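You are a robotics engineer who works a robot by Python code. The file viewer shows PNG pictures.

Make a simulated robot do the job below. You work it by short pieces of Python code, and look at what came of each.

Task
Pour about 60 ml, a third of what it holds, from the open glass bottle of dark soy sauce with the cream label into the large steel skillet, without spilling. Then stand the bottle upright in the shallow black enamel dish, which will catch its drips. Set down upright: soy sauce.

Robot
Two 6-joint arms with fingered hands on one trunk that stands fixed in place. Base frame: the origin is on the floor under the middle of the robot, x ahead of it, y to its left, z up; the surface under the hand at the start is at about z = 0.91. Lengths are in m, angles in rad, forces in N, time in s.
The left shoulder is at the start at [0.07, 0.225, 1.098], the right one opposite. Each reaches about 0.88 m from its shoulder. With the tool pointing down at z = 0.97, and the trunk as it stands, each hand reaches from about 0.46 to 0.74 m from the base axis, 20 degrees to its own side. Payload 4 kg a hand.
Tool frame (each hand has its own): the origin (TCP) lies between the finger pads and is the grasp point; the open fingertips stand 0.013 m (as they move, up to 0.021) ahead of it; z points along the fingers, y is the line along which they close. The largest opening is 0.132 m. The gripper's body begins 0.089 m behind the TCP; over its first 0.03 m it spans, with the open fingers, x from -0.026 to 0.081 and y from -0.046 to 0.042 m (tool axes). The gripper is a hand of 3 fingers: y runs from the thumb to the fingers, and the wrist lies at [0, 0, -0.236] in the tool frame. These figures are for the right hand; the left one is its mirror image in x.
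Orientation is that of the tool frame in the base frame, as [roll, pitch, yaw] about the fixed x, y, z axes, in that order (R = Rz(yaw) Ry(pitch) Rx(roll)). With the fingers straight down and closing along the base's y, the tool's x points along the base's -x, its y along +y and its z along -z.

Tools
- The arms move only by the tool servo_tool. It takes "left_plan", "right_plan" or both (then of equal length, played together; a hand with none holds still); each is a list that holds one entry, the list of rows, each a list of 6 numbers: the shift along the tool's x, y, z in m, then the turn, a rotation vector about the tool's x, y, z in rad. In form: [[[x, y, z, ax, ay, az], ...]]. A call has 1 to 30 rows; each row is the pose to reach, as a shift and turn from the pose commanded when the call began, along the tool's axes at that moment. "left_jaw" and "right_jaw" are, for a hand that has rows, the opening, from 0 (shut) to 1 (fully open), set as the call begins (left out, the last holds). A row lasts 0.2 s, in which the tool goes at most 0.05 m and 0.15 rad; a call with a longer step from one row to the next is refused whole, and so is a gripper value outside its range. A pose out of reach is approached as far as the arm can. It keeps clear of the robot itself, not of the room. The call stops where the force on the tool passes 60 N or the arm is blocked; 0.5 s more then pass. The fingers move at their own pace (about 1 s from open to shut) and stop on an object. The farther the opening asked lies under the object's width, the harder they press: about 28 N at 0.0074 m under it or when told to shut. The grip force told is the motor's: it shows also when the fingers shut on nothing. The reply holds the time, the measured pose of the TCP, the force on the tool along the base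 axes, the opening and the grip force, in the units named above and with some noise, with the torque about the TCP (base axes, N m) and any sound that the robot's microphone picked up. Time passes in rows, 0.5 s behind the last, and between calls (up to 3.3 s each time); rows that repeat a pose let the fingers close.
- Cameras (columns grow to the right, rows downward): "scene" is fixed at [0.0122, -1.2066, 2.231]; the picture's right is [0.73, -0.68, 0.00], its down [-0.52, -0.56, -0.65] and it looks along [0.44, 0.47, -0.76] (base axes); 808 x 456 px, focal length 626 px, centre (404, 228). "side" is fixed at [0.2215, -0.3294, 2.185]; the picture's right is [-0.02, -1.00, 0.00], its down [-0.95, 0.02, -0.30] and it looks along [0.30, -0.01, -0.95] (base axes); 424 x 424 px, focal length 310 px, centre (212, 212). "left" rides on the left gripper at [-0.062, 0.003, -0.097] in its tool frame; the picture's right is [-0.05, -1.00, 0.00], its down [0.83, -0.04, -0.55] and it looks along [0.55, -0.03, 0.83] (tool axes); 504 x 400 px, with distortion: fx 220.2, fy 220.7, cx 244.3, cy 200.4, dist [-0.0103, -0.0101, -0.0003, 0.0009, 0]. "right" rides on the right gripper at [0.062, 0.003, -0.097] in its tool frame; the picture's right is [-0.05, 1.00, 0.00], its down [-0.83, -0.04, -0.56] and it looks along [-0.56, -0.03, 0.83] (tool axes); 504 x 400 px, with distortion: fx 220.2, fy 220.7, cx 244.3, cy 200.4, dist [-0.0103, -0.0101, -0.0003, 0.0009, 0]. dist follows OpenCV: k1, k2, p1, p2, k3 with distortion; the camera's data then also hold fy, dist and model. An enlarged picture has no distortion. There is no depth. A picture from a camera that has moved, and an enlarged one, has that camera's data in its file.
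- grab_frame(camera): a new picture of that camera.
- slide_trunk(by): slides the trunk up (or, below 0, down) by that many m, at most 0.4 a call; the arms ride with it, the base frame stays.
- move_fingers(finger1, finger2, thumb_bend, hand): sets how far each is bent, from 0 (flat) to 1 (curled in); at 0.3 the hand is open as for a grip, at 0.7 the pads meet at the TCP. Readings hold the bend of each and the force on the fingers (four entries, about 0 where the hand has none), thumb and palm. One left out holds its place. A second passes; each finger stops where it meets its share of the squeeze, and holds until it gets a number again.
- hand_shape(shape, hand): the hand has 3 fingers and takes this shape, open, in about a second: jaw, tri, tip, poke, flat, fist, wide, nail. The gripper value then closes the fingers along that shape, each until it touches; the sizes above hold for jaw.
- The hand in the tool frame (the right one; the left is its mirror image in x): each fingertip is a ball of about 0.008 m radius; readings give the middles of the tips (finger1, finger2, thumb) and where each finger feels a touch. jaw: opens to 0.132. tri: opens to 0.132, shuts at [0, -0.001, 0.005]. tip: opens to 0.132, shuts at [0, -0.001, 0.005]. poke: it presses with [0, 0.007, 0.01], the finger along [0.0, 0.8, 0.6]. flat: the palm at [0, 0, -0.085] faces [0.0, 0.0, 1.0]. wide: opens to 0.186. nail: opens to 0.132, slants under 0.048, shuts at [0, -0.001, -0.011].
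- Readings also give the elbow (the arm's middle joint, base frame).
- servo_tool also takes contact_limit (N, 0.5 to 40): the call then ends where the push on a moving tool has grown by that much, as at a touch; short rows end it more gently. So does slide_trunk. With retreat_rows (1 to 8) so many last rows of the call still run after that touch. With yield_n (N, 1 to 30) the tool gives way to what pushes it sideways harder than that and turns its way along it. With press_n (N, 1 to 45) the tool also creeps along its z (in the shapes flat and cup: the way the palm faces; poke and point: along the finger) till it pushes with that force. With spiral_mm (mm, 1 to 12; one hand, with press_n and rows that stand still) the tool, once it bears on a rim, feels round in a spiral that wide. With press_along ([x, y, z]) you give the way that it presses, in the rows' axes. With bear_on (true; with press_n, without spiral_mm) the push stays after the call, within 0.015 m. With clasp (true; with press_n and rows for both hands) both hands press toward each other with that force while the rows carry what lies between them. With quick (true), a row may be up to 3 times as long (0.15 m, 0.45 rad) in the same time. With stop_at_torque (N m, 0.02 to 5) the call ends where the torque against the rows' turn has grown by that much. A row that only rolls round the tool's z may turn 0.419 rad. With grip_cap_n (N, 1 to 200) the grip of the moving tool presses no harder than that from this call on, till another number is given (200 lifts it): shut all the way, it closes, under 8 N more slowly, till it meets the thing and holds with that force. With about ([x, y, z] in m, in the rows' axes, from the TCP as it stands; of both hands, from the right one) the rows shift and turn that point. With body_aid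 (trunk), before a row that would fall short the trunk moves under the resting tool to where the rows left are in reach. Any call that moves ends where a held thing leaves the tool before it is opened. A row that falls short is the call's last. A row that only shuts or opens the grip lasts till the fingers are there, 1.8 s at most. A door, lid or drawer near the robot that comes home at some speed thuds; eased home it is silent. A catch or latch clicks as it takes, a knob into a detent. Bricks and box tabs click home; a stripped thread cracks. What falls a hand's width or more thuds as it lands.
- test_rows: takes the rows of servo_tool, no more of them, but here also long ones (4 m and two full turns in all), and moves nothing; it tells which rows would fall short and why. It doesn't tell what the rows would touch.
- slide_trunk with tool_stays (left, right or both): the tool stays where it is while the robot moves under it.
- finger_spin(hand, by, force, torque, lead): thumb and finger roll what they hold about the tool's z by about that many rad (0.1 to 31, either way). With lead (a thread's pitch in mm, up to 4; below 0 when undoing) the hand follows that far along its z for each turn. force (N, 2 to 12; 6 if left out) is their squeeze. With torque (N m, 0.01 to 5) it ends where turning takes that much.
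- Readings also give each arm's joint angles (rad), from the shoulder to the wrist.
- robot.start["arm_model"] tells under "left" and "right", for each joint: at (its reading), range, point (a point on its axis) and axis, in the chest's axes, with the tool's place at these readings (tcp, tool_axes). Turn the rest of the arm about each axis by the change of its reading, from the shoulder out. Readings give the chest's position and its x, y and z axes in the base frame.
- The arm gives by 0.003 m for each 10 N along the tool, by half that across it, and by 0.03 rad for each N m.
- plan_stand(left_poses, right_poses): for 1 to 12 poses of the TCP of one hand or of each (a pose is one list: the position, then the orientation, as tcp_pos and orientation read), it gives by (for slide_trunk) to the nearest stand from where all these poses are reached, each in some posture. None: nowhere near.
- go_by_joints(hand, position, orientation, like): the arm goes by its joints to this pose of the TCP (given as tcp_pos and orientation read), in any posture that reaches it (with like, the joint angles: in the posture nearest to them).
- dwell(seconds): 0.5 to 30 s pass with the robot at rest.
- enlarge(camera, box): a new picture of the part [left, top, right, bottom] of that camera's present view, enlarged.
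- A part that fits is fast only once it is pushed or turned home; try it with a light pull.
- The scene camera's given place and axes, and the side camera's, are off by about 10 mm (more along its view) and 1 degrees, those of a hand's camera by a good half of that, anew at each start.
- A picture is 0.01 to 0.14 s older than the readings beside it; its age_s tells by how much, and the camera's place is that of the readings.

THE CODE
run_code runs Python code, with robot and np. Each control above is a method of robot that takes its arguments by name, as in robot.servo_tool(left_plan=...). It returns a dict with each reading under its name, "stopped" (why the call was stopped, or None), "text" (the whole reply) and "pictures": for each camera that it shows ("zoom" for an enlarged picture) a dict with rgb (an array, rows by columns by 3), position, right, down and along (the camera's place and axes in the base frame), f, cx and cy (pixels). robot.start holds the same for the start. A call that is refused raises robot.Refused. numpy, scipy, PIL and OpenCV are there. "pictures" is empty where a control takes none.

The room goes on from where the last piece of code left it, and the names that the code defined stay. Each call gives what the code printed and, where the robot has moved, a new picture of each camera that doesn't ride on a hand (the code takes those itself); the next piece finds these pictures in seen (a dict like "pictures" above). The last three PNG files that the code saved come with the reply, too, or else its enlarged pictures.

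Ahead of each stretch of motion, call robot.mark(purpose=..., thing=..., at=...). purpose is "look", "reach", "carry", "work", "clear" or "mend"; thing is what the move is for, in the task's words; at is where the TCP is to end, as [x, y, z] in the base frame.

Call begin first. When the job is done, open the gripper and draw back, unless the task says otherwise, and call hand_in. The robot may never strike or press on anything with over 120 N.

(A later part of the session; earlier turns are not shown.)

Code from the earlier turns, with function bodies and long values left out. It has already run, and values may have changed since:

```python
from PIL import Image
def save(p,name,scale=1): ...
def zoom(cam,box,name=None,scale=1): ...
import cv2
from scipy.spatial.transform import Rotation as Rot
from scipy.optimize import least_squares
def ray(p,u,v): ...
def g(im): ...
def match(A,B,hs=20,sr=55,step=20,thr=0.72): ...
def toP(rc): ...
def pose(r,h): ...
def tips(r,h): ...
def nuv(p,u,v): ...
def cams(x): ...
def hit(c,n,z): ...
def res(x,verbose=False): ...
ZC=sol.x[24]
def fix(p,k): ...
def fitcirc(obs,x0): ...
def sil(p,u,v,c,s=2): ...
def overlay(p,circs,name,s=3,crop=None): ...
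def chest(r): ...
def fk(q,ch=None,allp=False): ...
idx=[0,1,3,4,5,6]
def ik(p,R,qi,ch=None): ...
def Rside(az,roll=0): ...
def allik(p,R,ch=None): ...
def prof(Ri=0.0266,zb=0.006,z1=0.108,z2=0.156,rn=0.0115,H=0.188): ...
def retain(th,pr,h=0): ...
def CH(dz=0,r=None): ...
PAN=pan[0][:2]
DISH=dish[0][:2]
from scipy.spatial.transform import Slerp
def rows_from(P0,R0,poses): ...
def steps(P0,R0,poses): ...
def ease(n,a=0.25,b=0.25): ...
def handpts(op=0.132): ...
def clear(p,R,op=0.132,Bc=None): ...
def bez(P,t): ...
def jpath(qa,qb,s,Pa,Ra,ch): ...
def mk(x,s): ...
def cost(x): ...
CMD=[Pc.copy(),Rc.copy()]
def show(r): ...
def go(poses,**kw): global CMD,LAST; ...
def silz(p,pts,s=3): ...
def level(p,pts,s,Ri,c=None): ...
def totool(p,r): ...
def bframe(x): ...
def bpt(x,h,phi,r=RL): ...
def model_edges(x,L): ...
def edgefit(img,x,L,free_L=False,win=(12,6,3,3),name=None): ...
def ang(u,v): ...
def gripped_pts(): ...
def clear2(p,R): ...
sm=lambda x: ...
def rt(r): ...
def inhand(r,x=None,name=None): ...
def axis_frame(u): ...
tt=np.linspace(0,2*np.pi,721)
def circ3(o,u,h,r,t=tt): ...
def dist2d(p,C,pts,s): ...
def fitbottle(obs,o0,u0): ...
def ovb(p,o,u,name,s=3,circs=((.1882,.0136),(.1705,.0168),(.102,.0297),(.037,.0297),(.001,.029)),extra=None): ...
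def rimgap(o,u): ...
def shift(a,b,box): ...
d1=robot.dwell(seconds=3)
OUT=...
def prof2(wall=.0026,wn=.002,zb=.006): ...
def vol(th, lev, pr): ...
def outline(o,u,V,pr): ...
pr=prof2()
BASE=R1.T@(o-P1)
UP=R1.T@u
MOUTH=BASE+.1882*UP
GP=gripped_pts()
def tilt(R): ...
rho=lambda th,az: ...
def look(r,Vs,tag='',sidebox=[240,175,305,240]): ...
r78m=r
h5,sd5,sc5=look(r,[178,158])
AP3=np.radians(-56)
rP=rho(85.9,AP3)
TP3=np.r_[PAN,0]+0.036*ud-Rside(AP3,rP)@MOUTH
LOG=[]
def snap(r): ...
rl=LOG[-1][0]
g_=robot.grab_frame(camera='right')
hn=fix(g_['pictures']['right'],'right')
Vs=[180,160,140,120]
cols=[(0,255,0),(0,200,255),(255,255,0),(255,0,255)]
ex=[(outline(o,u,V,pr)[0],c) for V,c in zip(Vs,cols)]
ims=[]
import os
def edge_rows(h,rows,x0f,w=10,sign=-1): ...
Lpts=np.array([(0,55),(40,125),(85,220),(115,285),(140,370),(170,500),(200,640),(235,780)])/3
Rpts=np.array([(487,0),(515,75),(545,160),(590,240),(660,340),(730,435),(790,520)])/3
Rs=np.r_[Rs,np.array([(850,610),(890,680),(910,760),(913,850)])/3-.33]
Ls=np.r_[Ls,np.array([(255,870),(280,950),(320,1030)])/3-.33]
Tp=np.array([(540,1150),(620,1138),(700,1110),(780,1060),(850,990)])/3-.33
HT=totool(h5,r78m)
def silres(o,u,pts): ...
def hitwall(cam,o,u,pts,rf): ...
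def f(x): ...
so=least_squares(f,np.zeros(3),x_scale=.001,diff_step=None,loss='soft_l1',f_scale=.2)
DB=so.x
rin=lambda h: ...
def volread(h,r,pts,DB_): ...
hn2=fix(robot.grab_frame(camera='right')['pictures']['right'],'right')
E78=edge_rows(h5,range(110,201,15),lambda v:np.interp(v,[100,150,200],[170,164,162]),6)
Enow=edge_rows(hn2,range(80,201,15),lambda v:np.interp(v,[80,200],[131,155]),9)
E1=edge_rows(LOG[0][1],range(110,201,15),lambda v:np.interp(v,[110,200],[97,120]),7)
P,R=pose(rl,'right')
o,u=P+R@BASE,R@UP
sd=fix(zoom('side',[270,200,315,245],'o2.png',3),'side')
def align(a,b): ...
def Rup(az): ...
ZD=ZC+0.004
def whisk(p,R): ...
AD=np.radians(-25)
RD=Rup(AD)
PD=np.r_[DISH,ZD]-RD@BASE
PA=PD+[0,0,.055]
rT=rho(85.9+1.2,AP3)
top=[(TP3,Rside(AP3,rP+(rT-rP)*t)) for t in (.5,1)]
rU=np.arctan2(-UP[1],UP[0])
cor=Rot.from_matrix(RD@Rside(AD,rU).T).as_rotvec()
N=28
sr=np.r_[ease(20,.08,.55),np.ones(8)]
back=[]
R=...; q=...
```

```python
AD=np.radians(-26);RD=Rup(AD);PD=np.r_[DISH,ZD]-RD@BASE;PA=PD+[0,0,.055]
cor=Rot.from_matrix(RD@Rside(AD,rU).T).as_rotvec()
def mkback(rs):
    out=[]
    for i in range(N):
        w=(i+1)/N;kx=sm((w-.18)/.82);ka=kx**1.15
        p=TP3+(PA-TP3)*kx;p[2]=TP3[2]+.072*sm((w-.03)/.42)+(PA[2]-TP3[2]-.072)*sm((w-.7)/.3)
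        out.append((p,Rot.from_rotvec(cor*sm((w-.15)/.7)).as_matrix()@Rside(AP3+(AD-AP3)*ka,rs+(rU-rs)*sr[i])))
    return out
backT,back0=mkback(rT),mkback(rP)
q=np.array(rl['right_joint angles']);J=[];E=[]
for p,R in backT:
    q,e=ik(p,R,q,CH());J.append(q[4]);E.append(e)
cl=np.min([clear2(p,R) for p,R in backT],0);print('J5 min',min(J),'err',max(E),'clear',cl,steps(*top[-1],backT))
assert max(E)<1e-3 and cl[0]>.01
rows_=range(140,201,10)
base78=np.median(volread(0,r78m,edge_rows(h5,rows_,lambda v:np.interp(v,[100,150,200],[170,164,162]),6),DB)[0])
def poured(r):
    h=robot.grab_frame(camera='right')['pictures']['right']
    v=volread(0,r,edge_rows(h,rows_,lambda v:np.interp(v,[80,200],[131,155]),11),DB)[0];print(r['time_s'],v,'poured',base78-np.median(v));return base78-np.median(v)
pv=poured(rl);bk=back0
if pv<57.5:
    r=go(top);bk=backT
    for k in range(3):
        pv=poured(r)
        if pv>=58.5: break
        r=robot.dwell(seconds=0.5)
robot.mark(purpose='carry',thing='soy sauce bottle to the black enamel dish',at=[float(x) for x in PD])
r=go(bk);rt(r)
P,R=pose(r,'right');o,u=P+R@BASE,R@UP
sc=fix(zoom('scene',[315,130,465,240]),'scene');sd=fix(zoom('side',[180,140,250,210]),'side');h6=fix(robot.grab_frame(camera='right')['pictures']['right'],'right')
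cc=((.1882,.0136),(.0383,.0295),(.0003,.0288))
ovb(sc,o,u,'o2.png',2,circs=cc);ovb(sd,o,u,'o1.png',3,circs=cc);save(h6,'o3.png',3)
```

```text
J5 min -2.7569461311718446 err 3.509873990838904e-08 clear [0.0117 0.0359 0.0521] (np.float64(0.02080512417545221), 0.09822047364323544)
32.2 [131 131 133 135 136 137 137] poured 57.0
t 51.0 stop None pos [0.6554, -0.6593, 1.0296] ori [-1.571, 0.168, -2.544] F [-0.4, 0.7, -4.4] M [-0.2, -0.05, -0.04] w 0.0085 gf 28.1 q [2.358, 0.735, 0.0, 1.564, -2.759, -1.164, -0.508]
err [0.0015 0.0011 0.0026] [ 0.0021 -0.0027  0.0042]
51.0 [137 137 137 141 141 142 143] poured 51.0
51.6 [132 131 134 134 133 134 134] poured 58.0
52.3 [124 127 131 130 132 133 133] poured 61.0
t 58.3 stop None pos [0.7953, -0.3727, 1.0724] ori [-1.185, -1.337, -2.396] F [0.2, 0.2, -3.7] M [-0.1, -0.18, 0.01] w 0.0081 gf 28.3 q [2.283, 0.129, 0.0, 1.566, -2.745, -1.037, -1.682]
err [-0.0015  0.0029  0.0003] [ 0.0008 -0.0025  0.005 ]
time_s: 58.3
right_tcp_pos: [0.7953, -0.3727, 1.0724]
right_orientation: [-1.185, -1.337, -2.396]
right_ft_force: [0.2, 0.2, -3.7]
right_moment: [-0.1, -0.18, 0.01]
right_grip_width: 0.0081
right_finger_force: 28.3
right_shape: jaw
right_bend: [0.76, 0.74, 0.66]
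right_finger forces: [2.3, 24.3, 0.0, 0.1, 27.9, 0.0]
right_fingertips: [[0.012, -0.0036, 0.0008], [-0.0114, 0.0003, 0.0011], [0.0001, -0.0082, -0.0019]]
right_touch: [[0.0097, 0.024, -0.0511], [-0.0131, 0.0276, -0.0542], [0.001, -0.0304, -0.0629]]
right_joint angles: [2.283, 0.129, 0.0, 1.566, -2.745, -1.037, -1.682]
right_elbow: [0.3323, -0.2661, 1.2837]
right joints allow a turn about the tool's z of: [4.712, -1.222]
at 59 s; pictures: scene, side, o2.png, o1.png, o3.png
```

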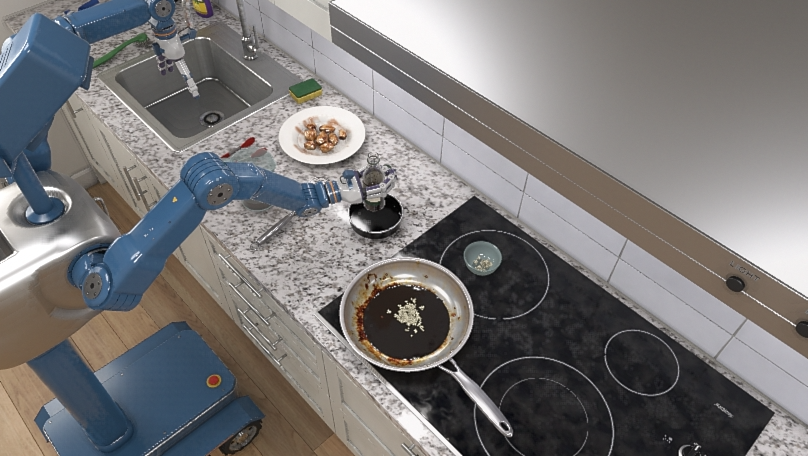

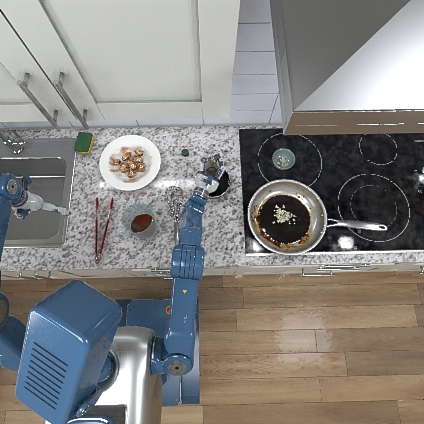

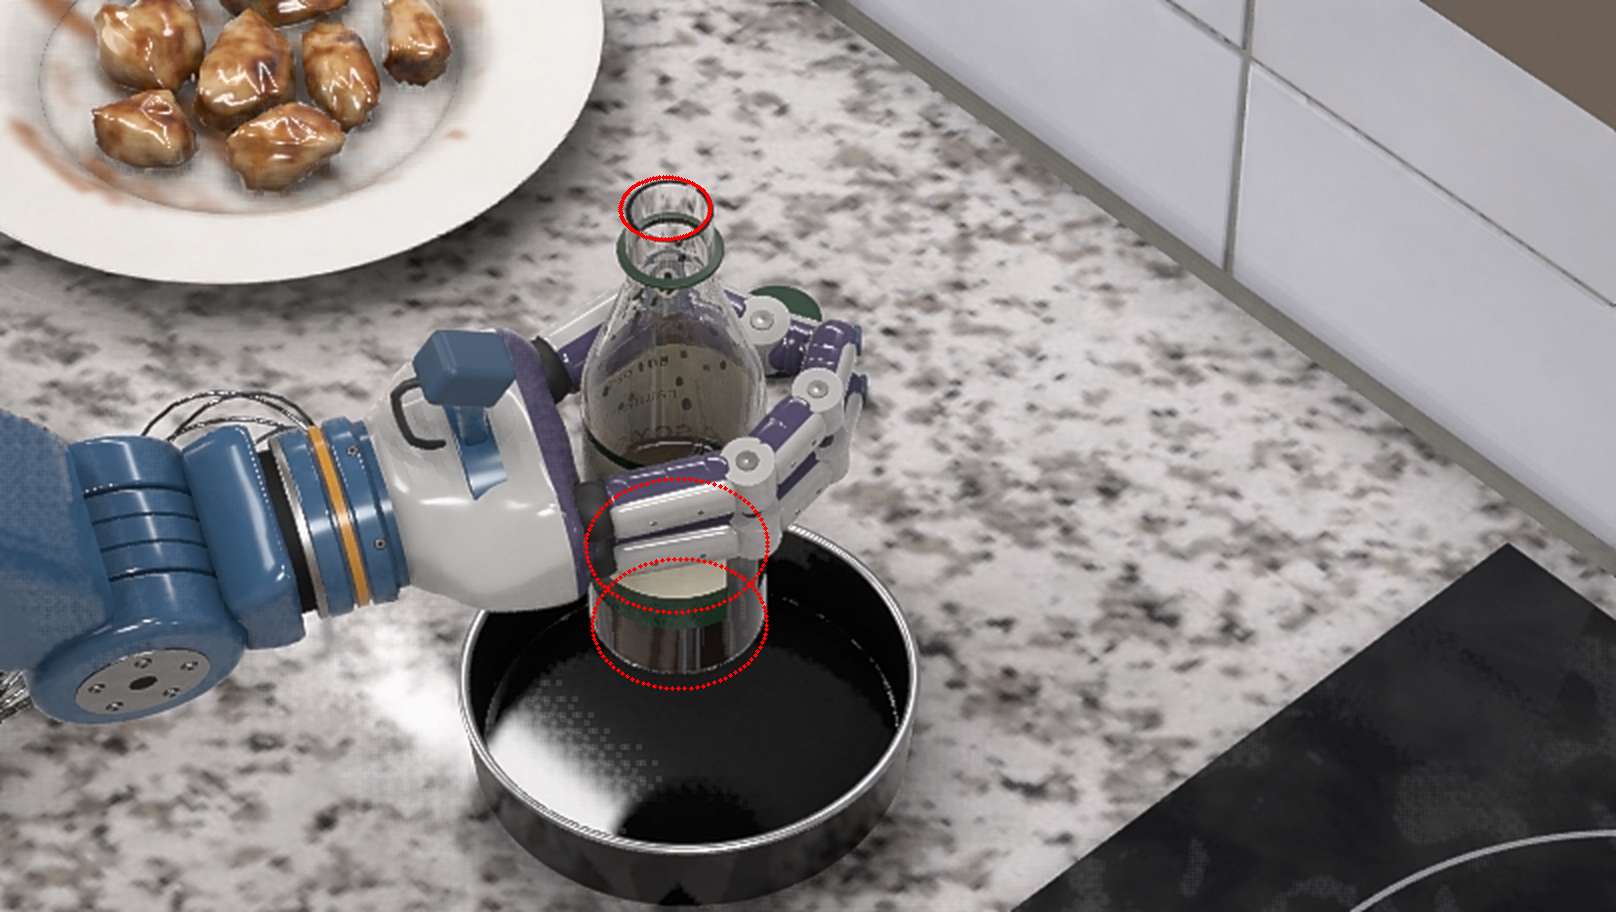

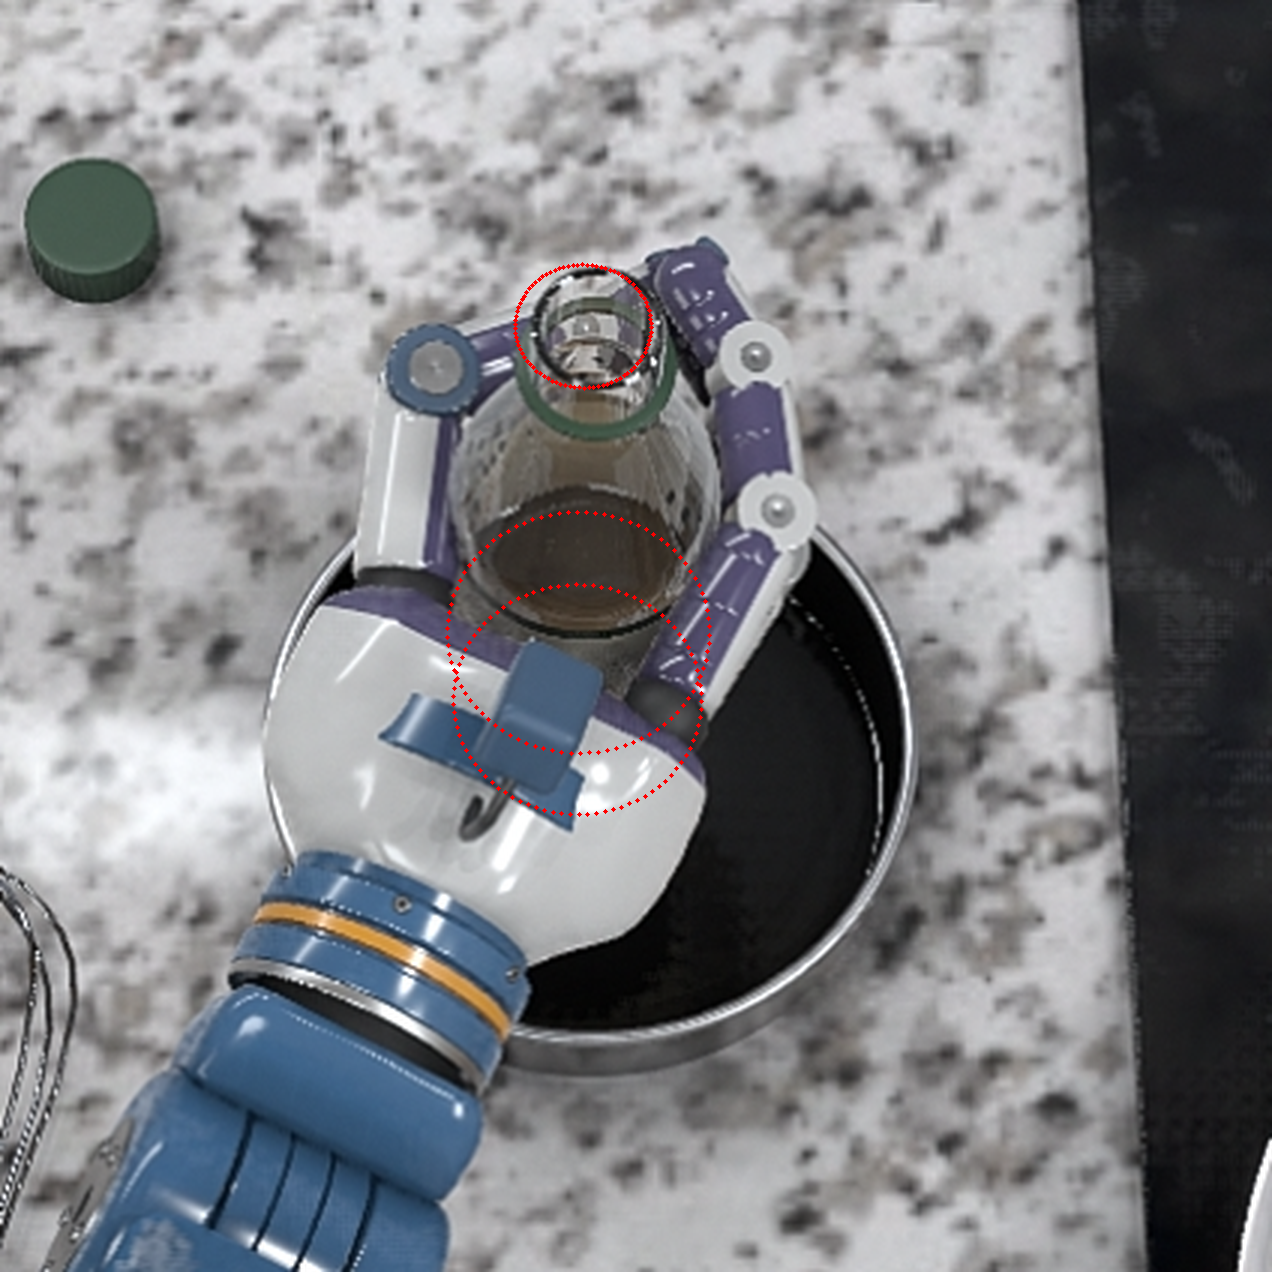

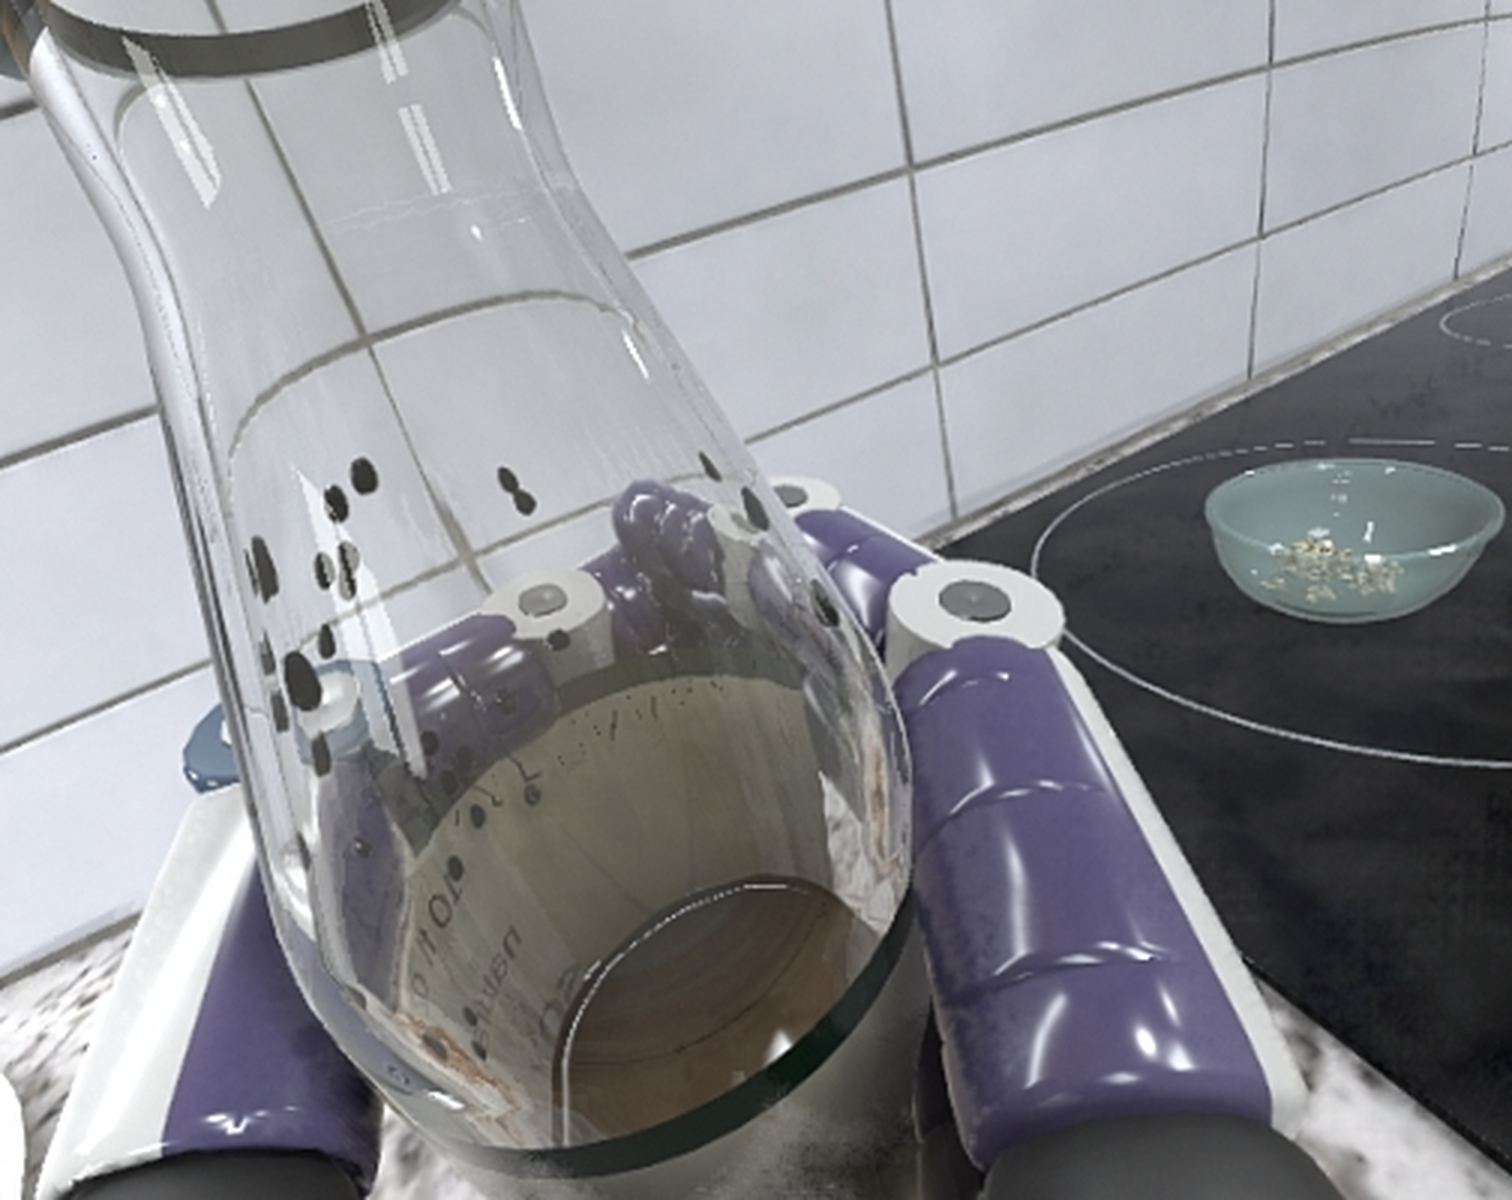

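```python
sc=fix(zoom('scene',[335,145,420,235]),'scene');sd=fix(zoom('side',[186,145,238,197]),'side')
sc_=fix(zoom('scene',[315,130,465,240]),'scene');sd_=fix(zoom('side',[180,140,250,210]),'side')
obs=[(sc_,2,.1882,.0136,1,[(626,209),(668,177),(714,209),(669,240)]),(sd_,3,.1882,.0136,1,[(531,328),(596,267),(664,328),(597,389)]),
(sc_,2,.0008,.0288,.7,[(600,640),(630,664),(680,674),(730,662),(760,628)]),(sc_,2,.0375,.0295,.7,[(620,585),(680,598),(725,588)]),(sd_,3,.1015,.0295,.5,[(520,620),(585,634),(650,620)])]
o2,u2,e=fitbottle(obs,o,u);print(o2,u2,e,'lean',np.degrees(np.arccos(u2[2])))
print('tool',R.T@(o2-P),R.T@u2)
ex=[(circ3(o2,u2,h,.0266,tt[::8]),c) for h,c in((.060,(0,255,0)),(.087,(0,200,255)))]
ovb(sc,o2,u2,'o2.png',2,circs=cc,extra=ex);ovb(sd,o2,u2,'o1.png',3,circs=((.1882,.0136),(.1015,.0295)),extra=ex)
```

```text
[ 0.7535 -0.3419  0.9723] [-0.0242 -0.0387  0.999 ] [ 0.8  0.2 -0.2  0.5  0.2  0.8  0.5 -0.2 -0.3 -0.3 -0.3 -0.7 -0.2  0.8
  1.1  0.7 -0.2 -0.3 -0.5] lean 2.619475023154003
tool [-0.0951  0.0111 -0.0595] [ 0.982  -0.1702  0.0821]
at 62 s; pictures: o2.png, o1.png
```

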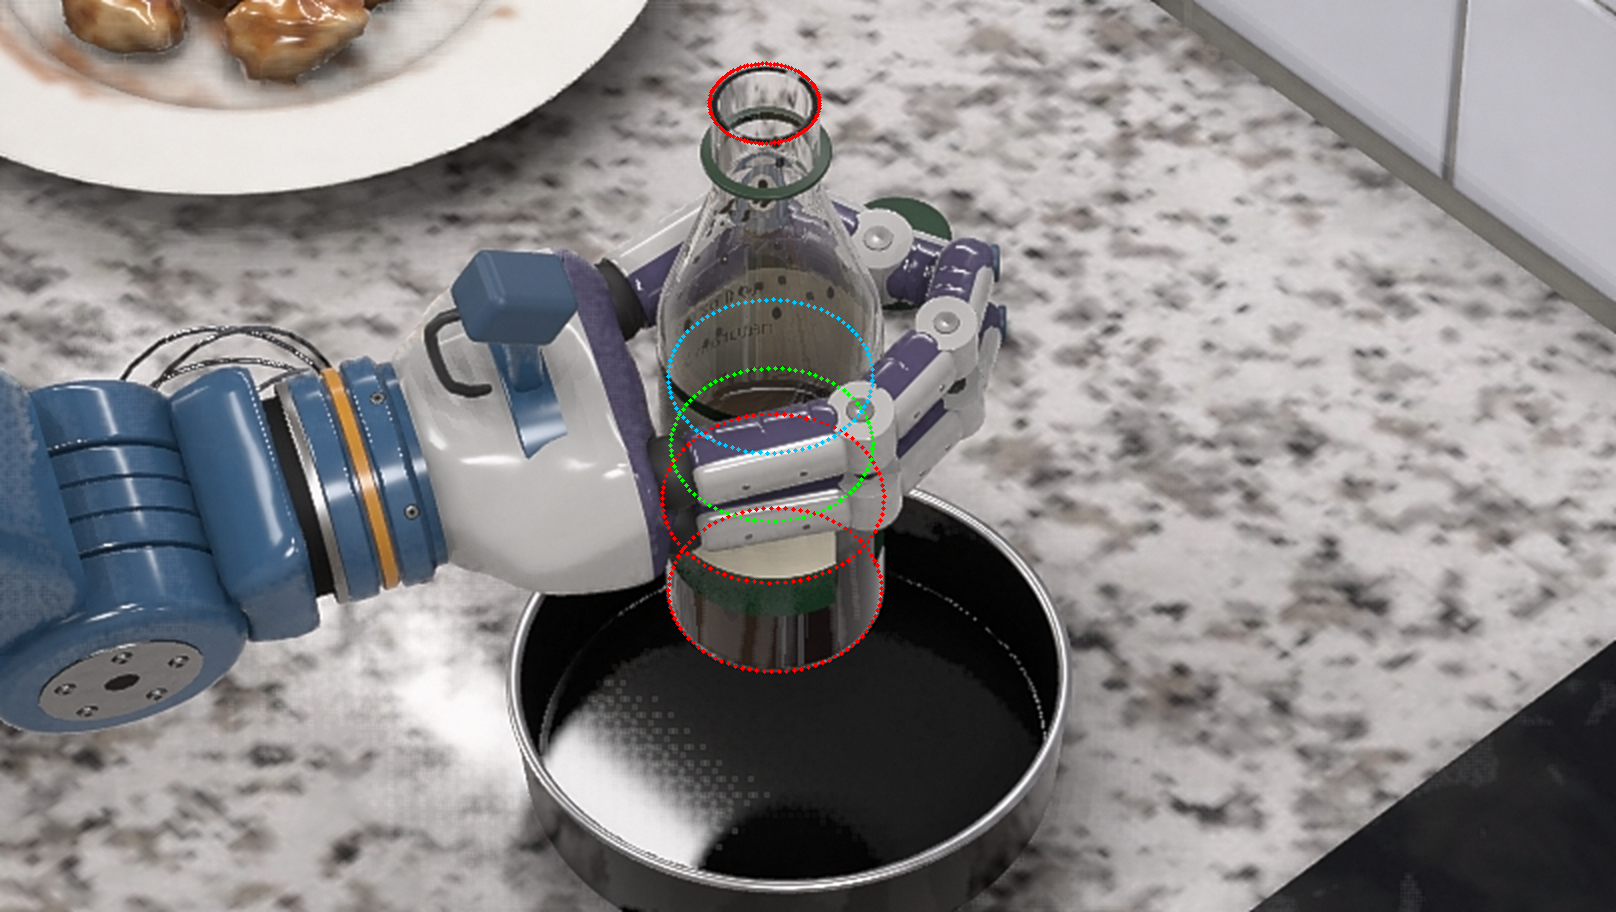

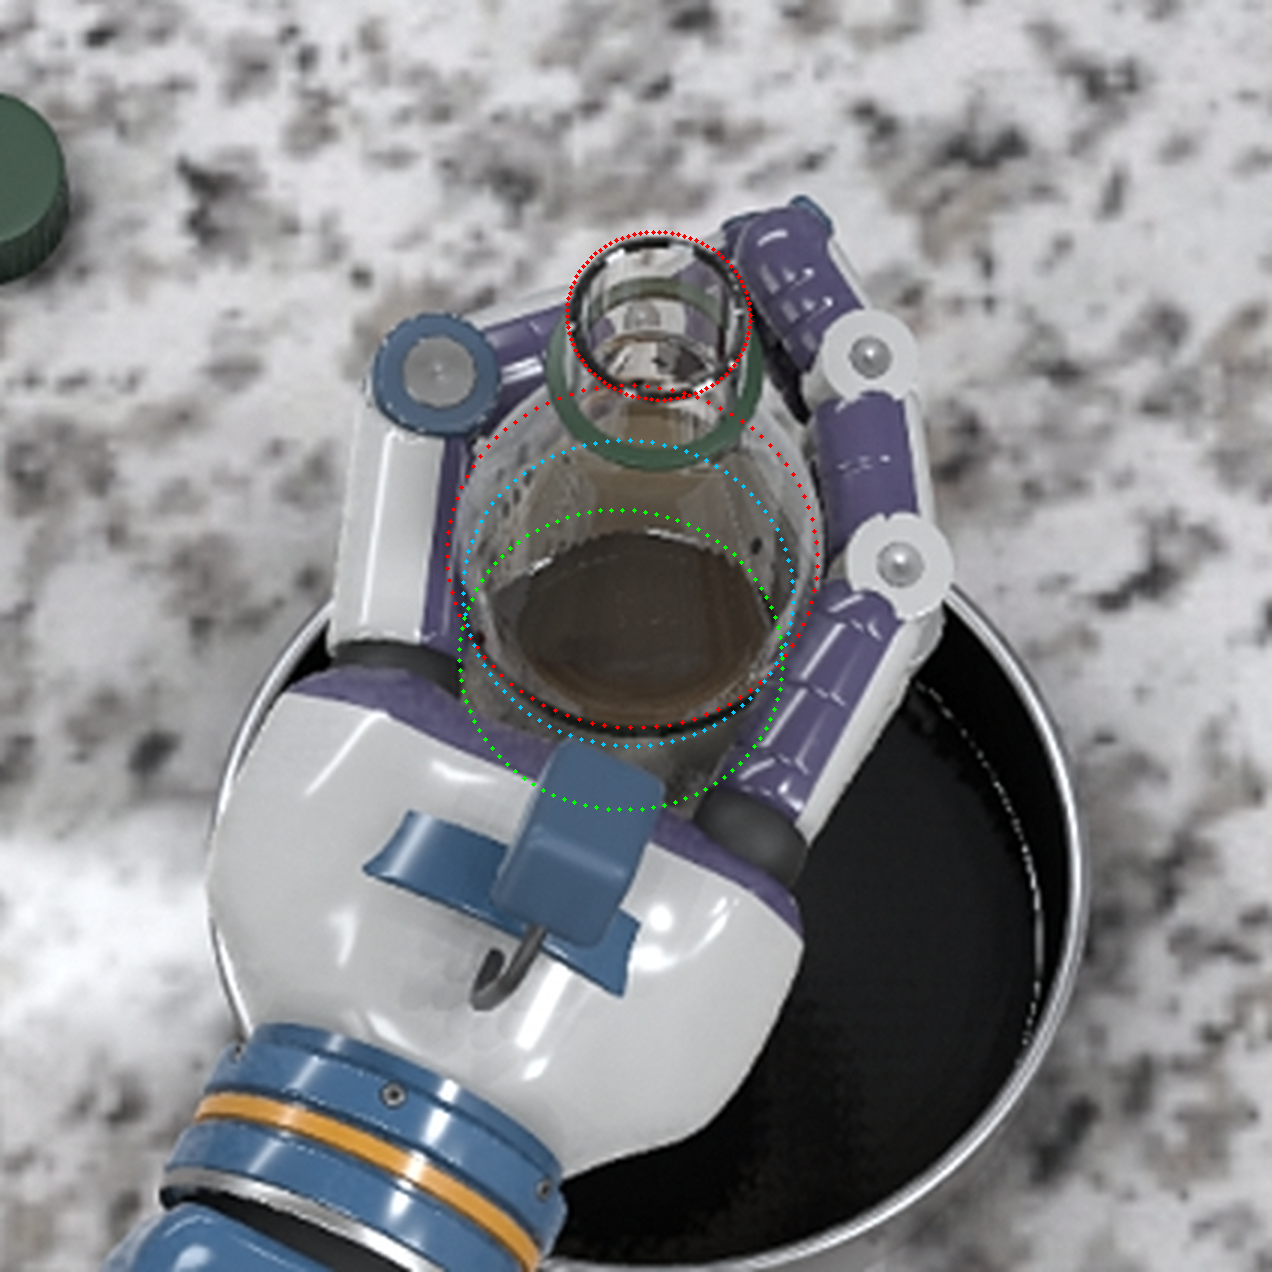

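```python
BASE=R.T@(o2-P);UP=R.T@u2;GP=gripped_pts()
RD=Rup(AD);PD=np.r_[DISH,ZD]-RD@BASE+[.001,-.002,0]
sl=Slerp([0,1],Rot.from_matrix([CMD[1],RD]));P0=CMD[0].copy();PH=PD+[0,0,.008]
pth=[(P0+(PH-P0)*[sm(t*1.3),sm(t*1.3),t],sl(float(sm(t*1.3))).as_matrix()) for t in ease(11,.15,.3)]
pth+=[(PH-[0,0,.0012*k],RD) for k in range(1,14)]
print(PD,clear2(PD,RD),whisk(PD,RD))
tx=robot.test_rows(right_plan=[rows_from(*CMD,pth)])['text'];print(tx)
assert tx.startswith('every row')
robot.mark(purpose='carry',thing='soy sauce bottle into the black enamel dish',at=[float(x) for x in PD])
r=go(pth,contact_limit=3.0);rt(r)
P,R=pose(r,'right');o,u=P+R@BASE,R@UP;print('base',o,'lean',tilt(R))
sc=fix(zoom('scene',[335,160,420,245]),'scene');sd=fix(zoom('side',[186,150,238,202]),'side')
ovb(sc,o,u,'o2.png',2,circs=cc);ovb(sd,o,u,'o1.png',3,circs=((.1882,.0136),(.1015,.0295)))
```

```text
[ 0.7971 -0.3781  1.0146] [ 0.1213  0.0139 -0.0017] 0.022257788099017482
every row is in reach
right fingertips at the last pose, as now bent (base frame): [[0.797, -0.375, 1.021], [0.799, -0.376, 0.996], [0.797, -0.369, 1.009]]
t 70.5 stop stopped in row 21 (right hand): the force on the tool changed by as much as was asked; the commanded pose now lies on the row's line, as far along as the tool got pos [0.7953, -0.3745, 1.0155] ori [-1.127, -1.376, -2.458] F [-1.4, 0.3, -1.9] M [0.0, -0.1, 0.01] w 0.008 gf 28.1 q [2.152, 0.133, 0.0, 1.525, -2.772, -1.108, -1.67]
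err [-0.0018  0.0036  0.0085] [ 0.0038 -0.003   0.0034]
time_s: 70.5
right_tcp_pos: [0.7953, -0.3745, 1.0155]
right_orientation: [-1.127, -1.376, -2.458]
right_ft_force: [-1.4, 0.3, -1.9]
right_moment: [0.0, -0.1, 0.01]
right_grip_width: 0.008
right_finger_force: 28.1
right_shape: jaw
right_bend: [0.76, 0.74, 0.66]
right_finger forces: [2.4, 23.7, 0.1, 0.0, 27.4, 0.0]
right_fingertips: [[0.012, -0.0036, 0.0008], [-0.0114, 0.0003, 0.0011], [0.0001, -0.0082, -0.0019]]
right_touch: [[0.01, 0.0245, -0.0516], [-0.0133, 0.029, -0.0538], [0.0009, -0.0301, -0.0634]]
right_joint angles: [2.152, 0.133, 0.0, 1.525, -2.772, -1.108, -1.67]
right_elbow: [0.3538, -0.2649, 1.2477]
right joints allow a turn about the tool's z of: [4.712, -1.222]
stopped in row 21 (right hand): the force on the tool changed by as much as was asked; the commanded pose now lies on the row's line, as far along as the tool got
base [ 0.7516 -0.3469  0.9153] lean 0.2783228094780064
at 71 s; pictures: scene, side, o2.png, o1.png
```

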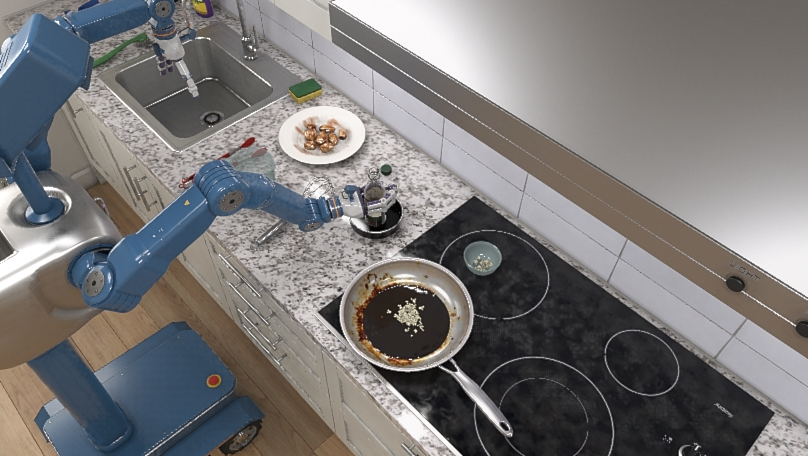

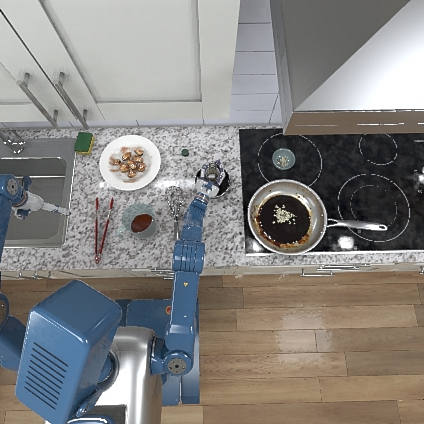

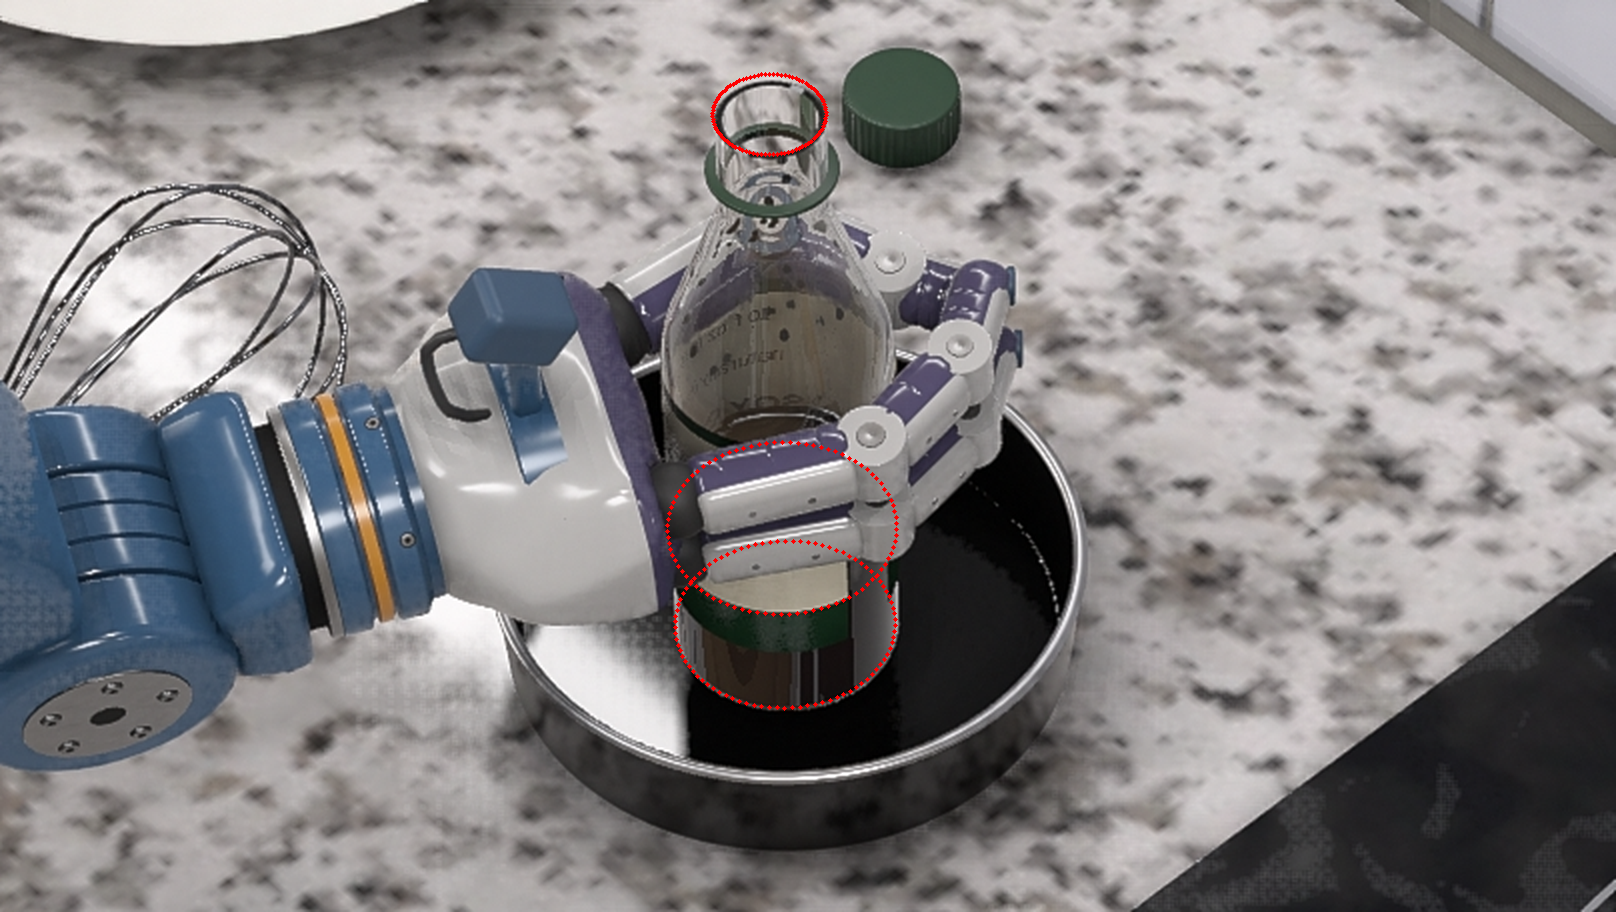

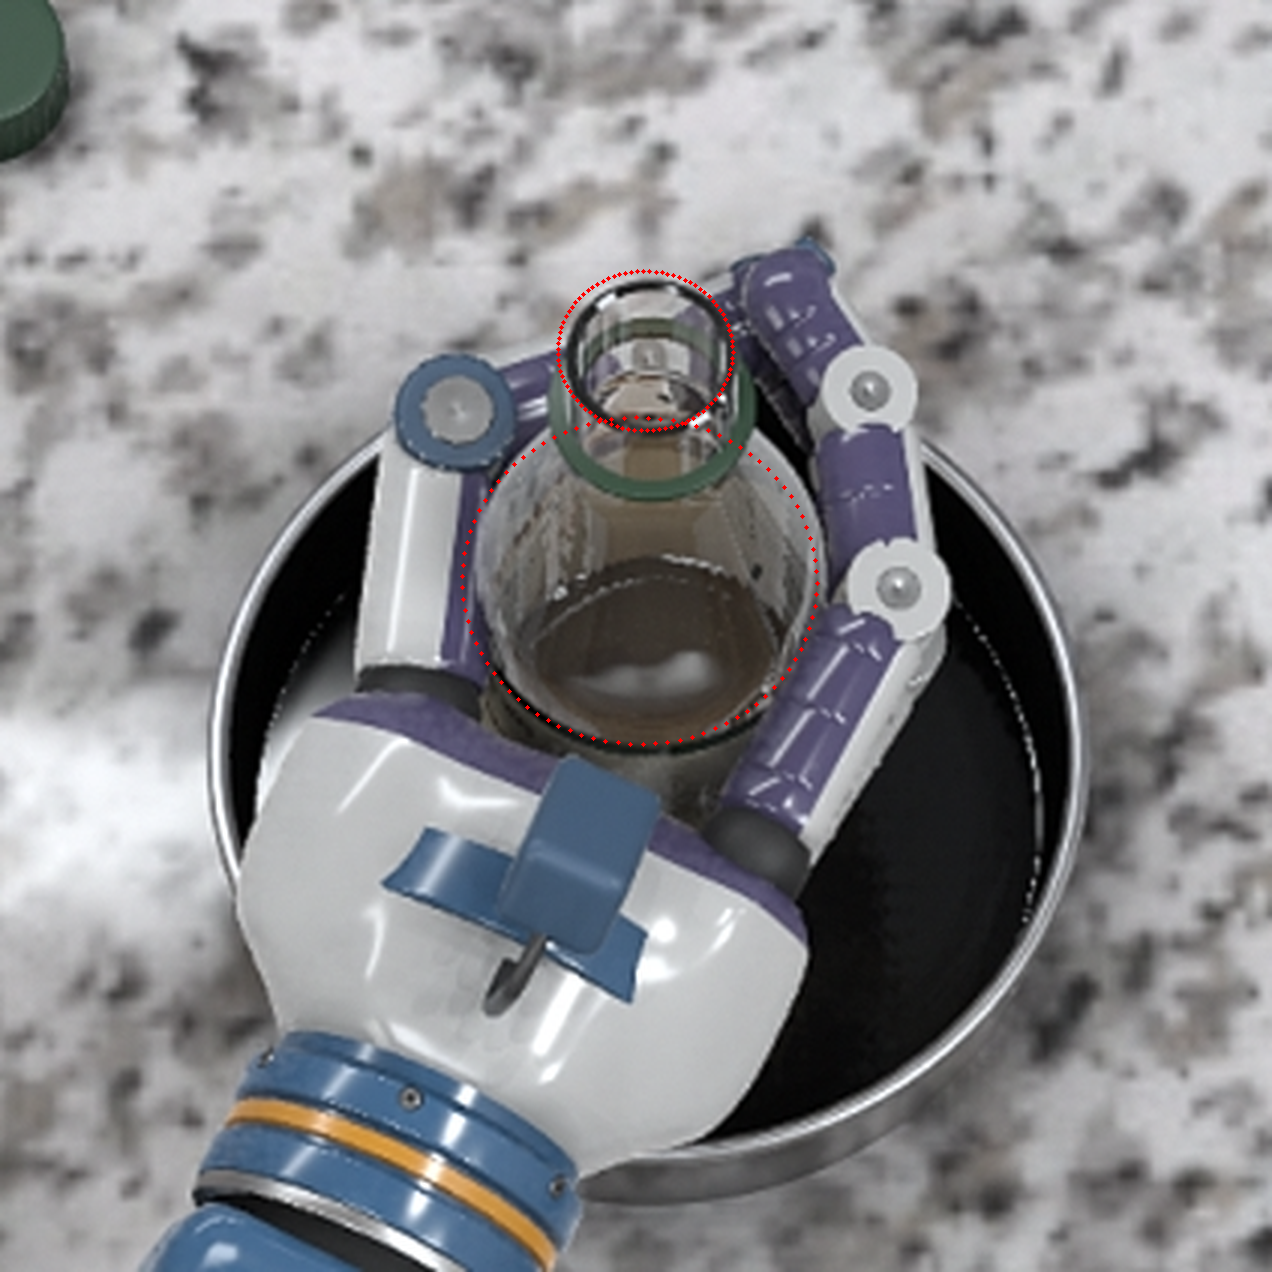

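```python
CMD=[np.r_[PD[:2],1.0150],RD.copy()]
zh_=RD[:,2]*[1,1,0];zh_/=np.linalg.norm(zh_)
PE=CMD[0]-0.125*zh_+[0,0,.075]
ret=[(bez([CMD[0],CMD[0]-.06*zh_+[0,0,.012],PE],t),RD) for t in ease(10,.35,.35)]
for p,R in ret: print(np.round(p,3),np.round(clear(p,R,.112,Bc=o[:2])[0],3),round(whisk(p,R),3))
tx=robot.test_rows(right_plan=[rows_from(*CMD,ret)])['text'];print(tx)
assert tx.startswith('every row')
robot.mark(purpose='clear',thing='soy sauce bottle',at=[float(x) for x in PE])
r=go([tuple(CMD)],right_jaw=0.85);print(r['right_finger forces'],r['right_fingertips'])
if r['right_grip_width']>0.095 and max(r['right_finger forces'])<1:
    r=go(ret);rt(r)
sc=fix(zoom('scene',[335,160,420,245],'o2.png',2),'scene');sd=fix(zoom('side',[186,150,238,202],'o1.png',3),'side')
h7=fix(robot.grab_frame(camera='right')['pictures']['right'],'right');save(h7,'o3.png',3)
```

```text
[ 0.794 -0.377  1.016] -0.005 0.023
[ 0.785 -0.372  1.018] 0.001 0.023
[ 0.772 -0.366  1.023] 0.011 0.026
[ 0.757 -0.359  1.031] 0.018 0.028
[ 0.742 -0.351  1.04 ] 0.022 0.033
[ 0.727 -0.344  1.051] 0.026 0.04
[ 0.712 -0.337  1.063] 0.035 0.051
[ 0.698 -0.33   1.076] 0.045 0.053
[ 0.688 -0.325  1.086] 0.053 0.055
[ 0.685 -0.323  1.09 ] 0.056 0.056
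every row is in reach
right fingertips at the last pose, as now bent (base frame): [[0.684, -0.32, 1.103], [0.686, -0.321, 1.079], [0.685, -0.314, 1.092]]
t 76.5 stop None pos [0.7964, -0.3759, 1.0151] ori [-1.131, -1.382, -2.453] F [-0.2, -1.1, -0.2] M [0.02, -0.01, -0.03] w 0.1111 gf 0.1 q [2.15, 0.133, 0.0, 1.522, -2.772, -1.105, -1.672]
err [-0.0007  0.0022  0.0001] [0.0006 0.0021 0.0045]
[0.1, 0.0, 0.0, 0.0, 0.1, 0.1] [[0.0116, 0.0645, 0.0048], [-0.0122, 0.0634, 0.0052], [-0.0003, -0.065, 0.0043]]
t 79.0 stop None pos [0.6823, -0.3226, 1.0906] ori [-1.131, -1.382, -2.453] F [-0.1, -0.8, 0.9] M [0.02, 0.04, 0.0] w 0.1111 gf 0.1 q [2.545, -0.031, 0.0, 2.061, -2.641, -1.229, -1.592]
err [-0.0024  0.0007  0.0006] [0.0006 0.0021 0.0045]
time_s: 79.0
right_tcp_pos: [0.6823, -0.3226, 1.0906]
right_orientation: [-1.131, -1.382, -2.453]
right_ft_force: [-0.1, -0.8, 0.9]
right_moment: [0.02, 0.04, 0.0]
right_grip_width: 0.1111
right_finger_force: 0.1
right_shape: jaw
right_bend: [0.36, 0.36, 0.36]
right_finger forces: [0.1, 0.1, 0.0, 0.1, 0.0, 0.0]
right_fingertips: [[0.0116, 0.0645, 0.0048], [-0.0122, 0.0634, 0.0052], [-0.0003, -0.065, 0.0043]]
right_joint angles: [2.545, -0.031, 0.0, 2.061, -2.641, -1.229, -1.592]
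right_elbow: [0.2749, -0.2152, 1.3451]
right joints allow a turn about the tool's z of: [4.538, -1.396]
at 80 s; pictures: scene, side, o2.png, o1.png, o3.png
```

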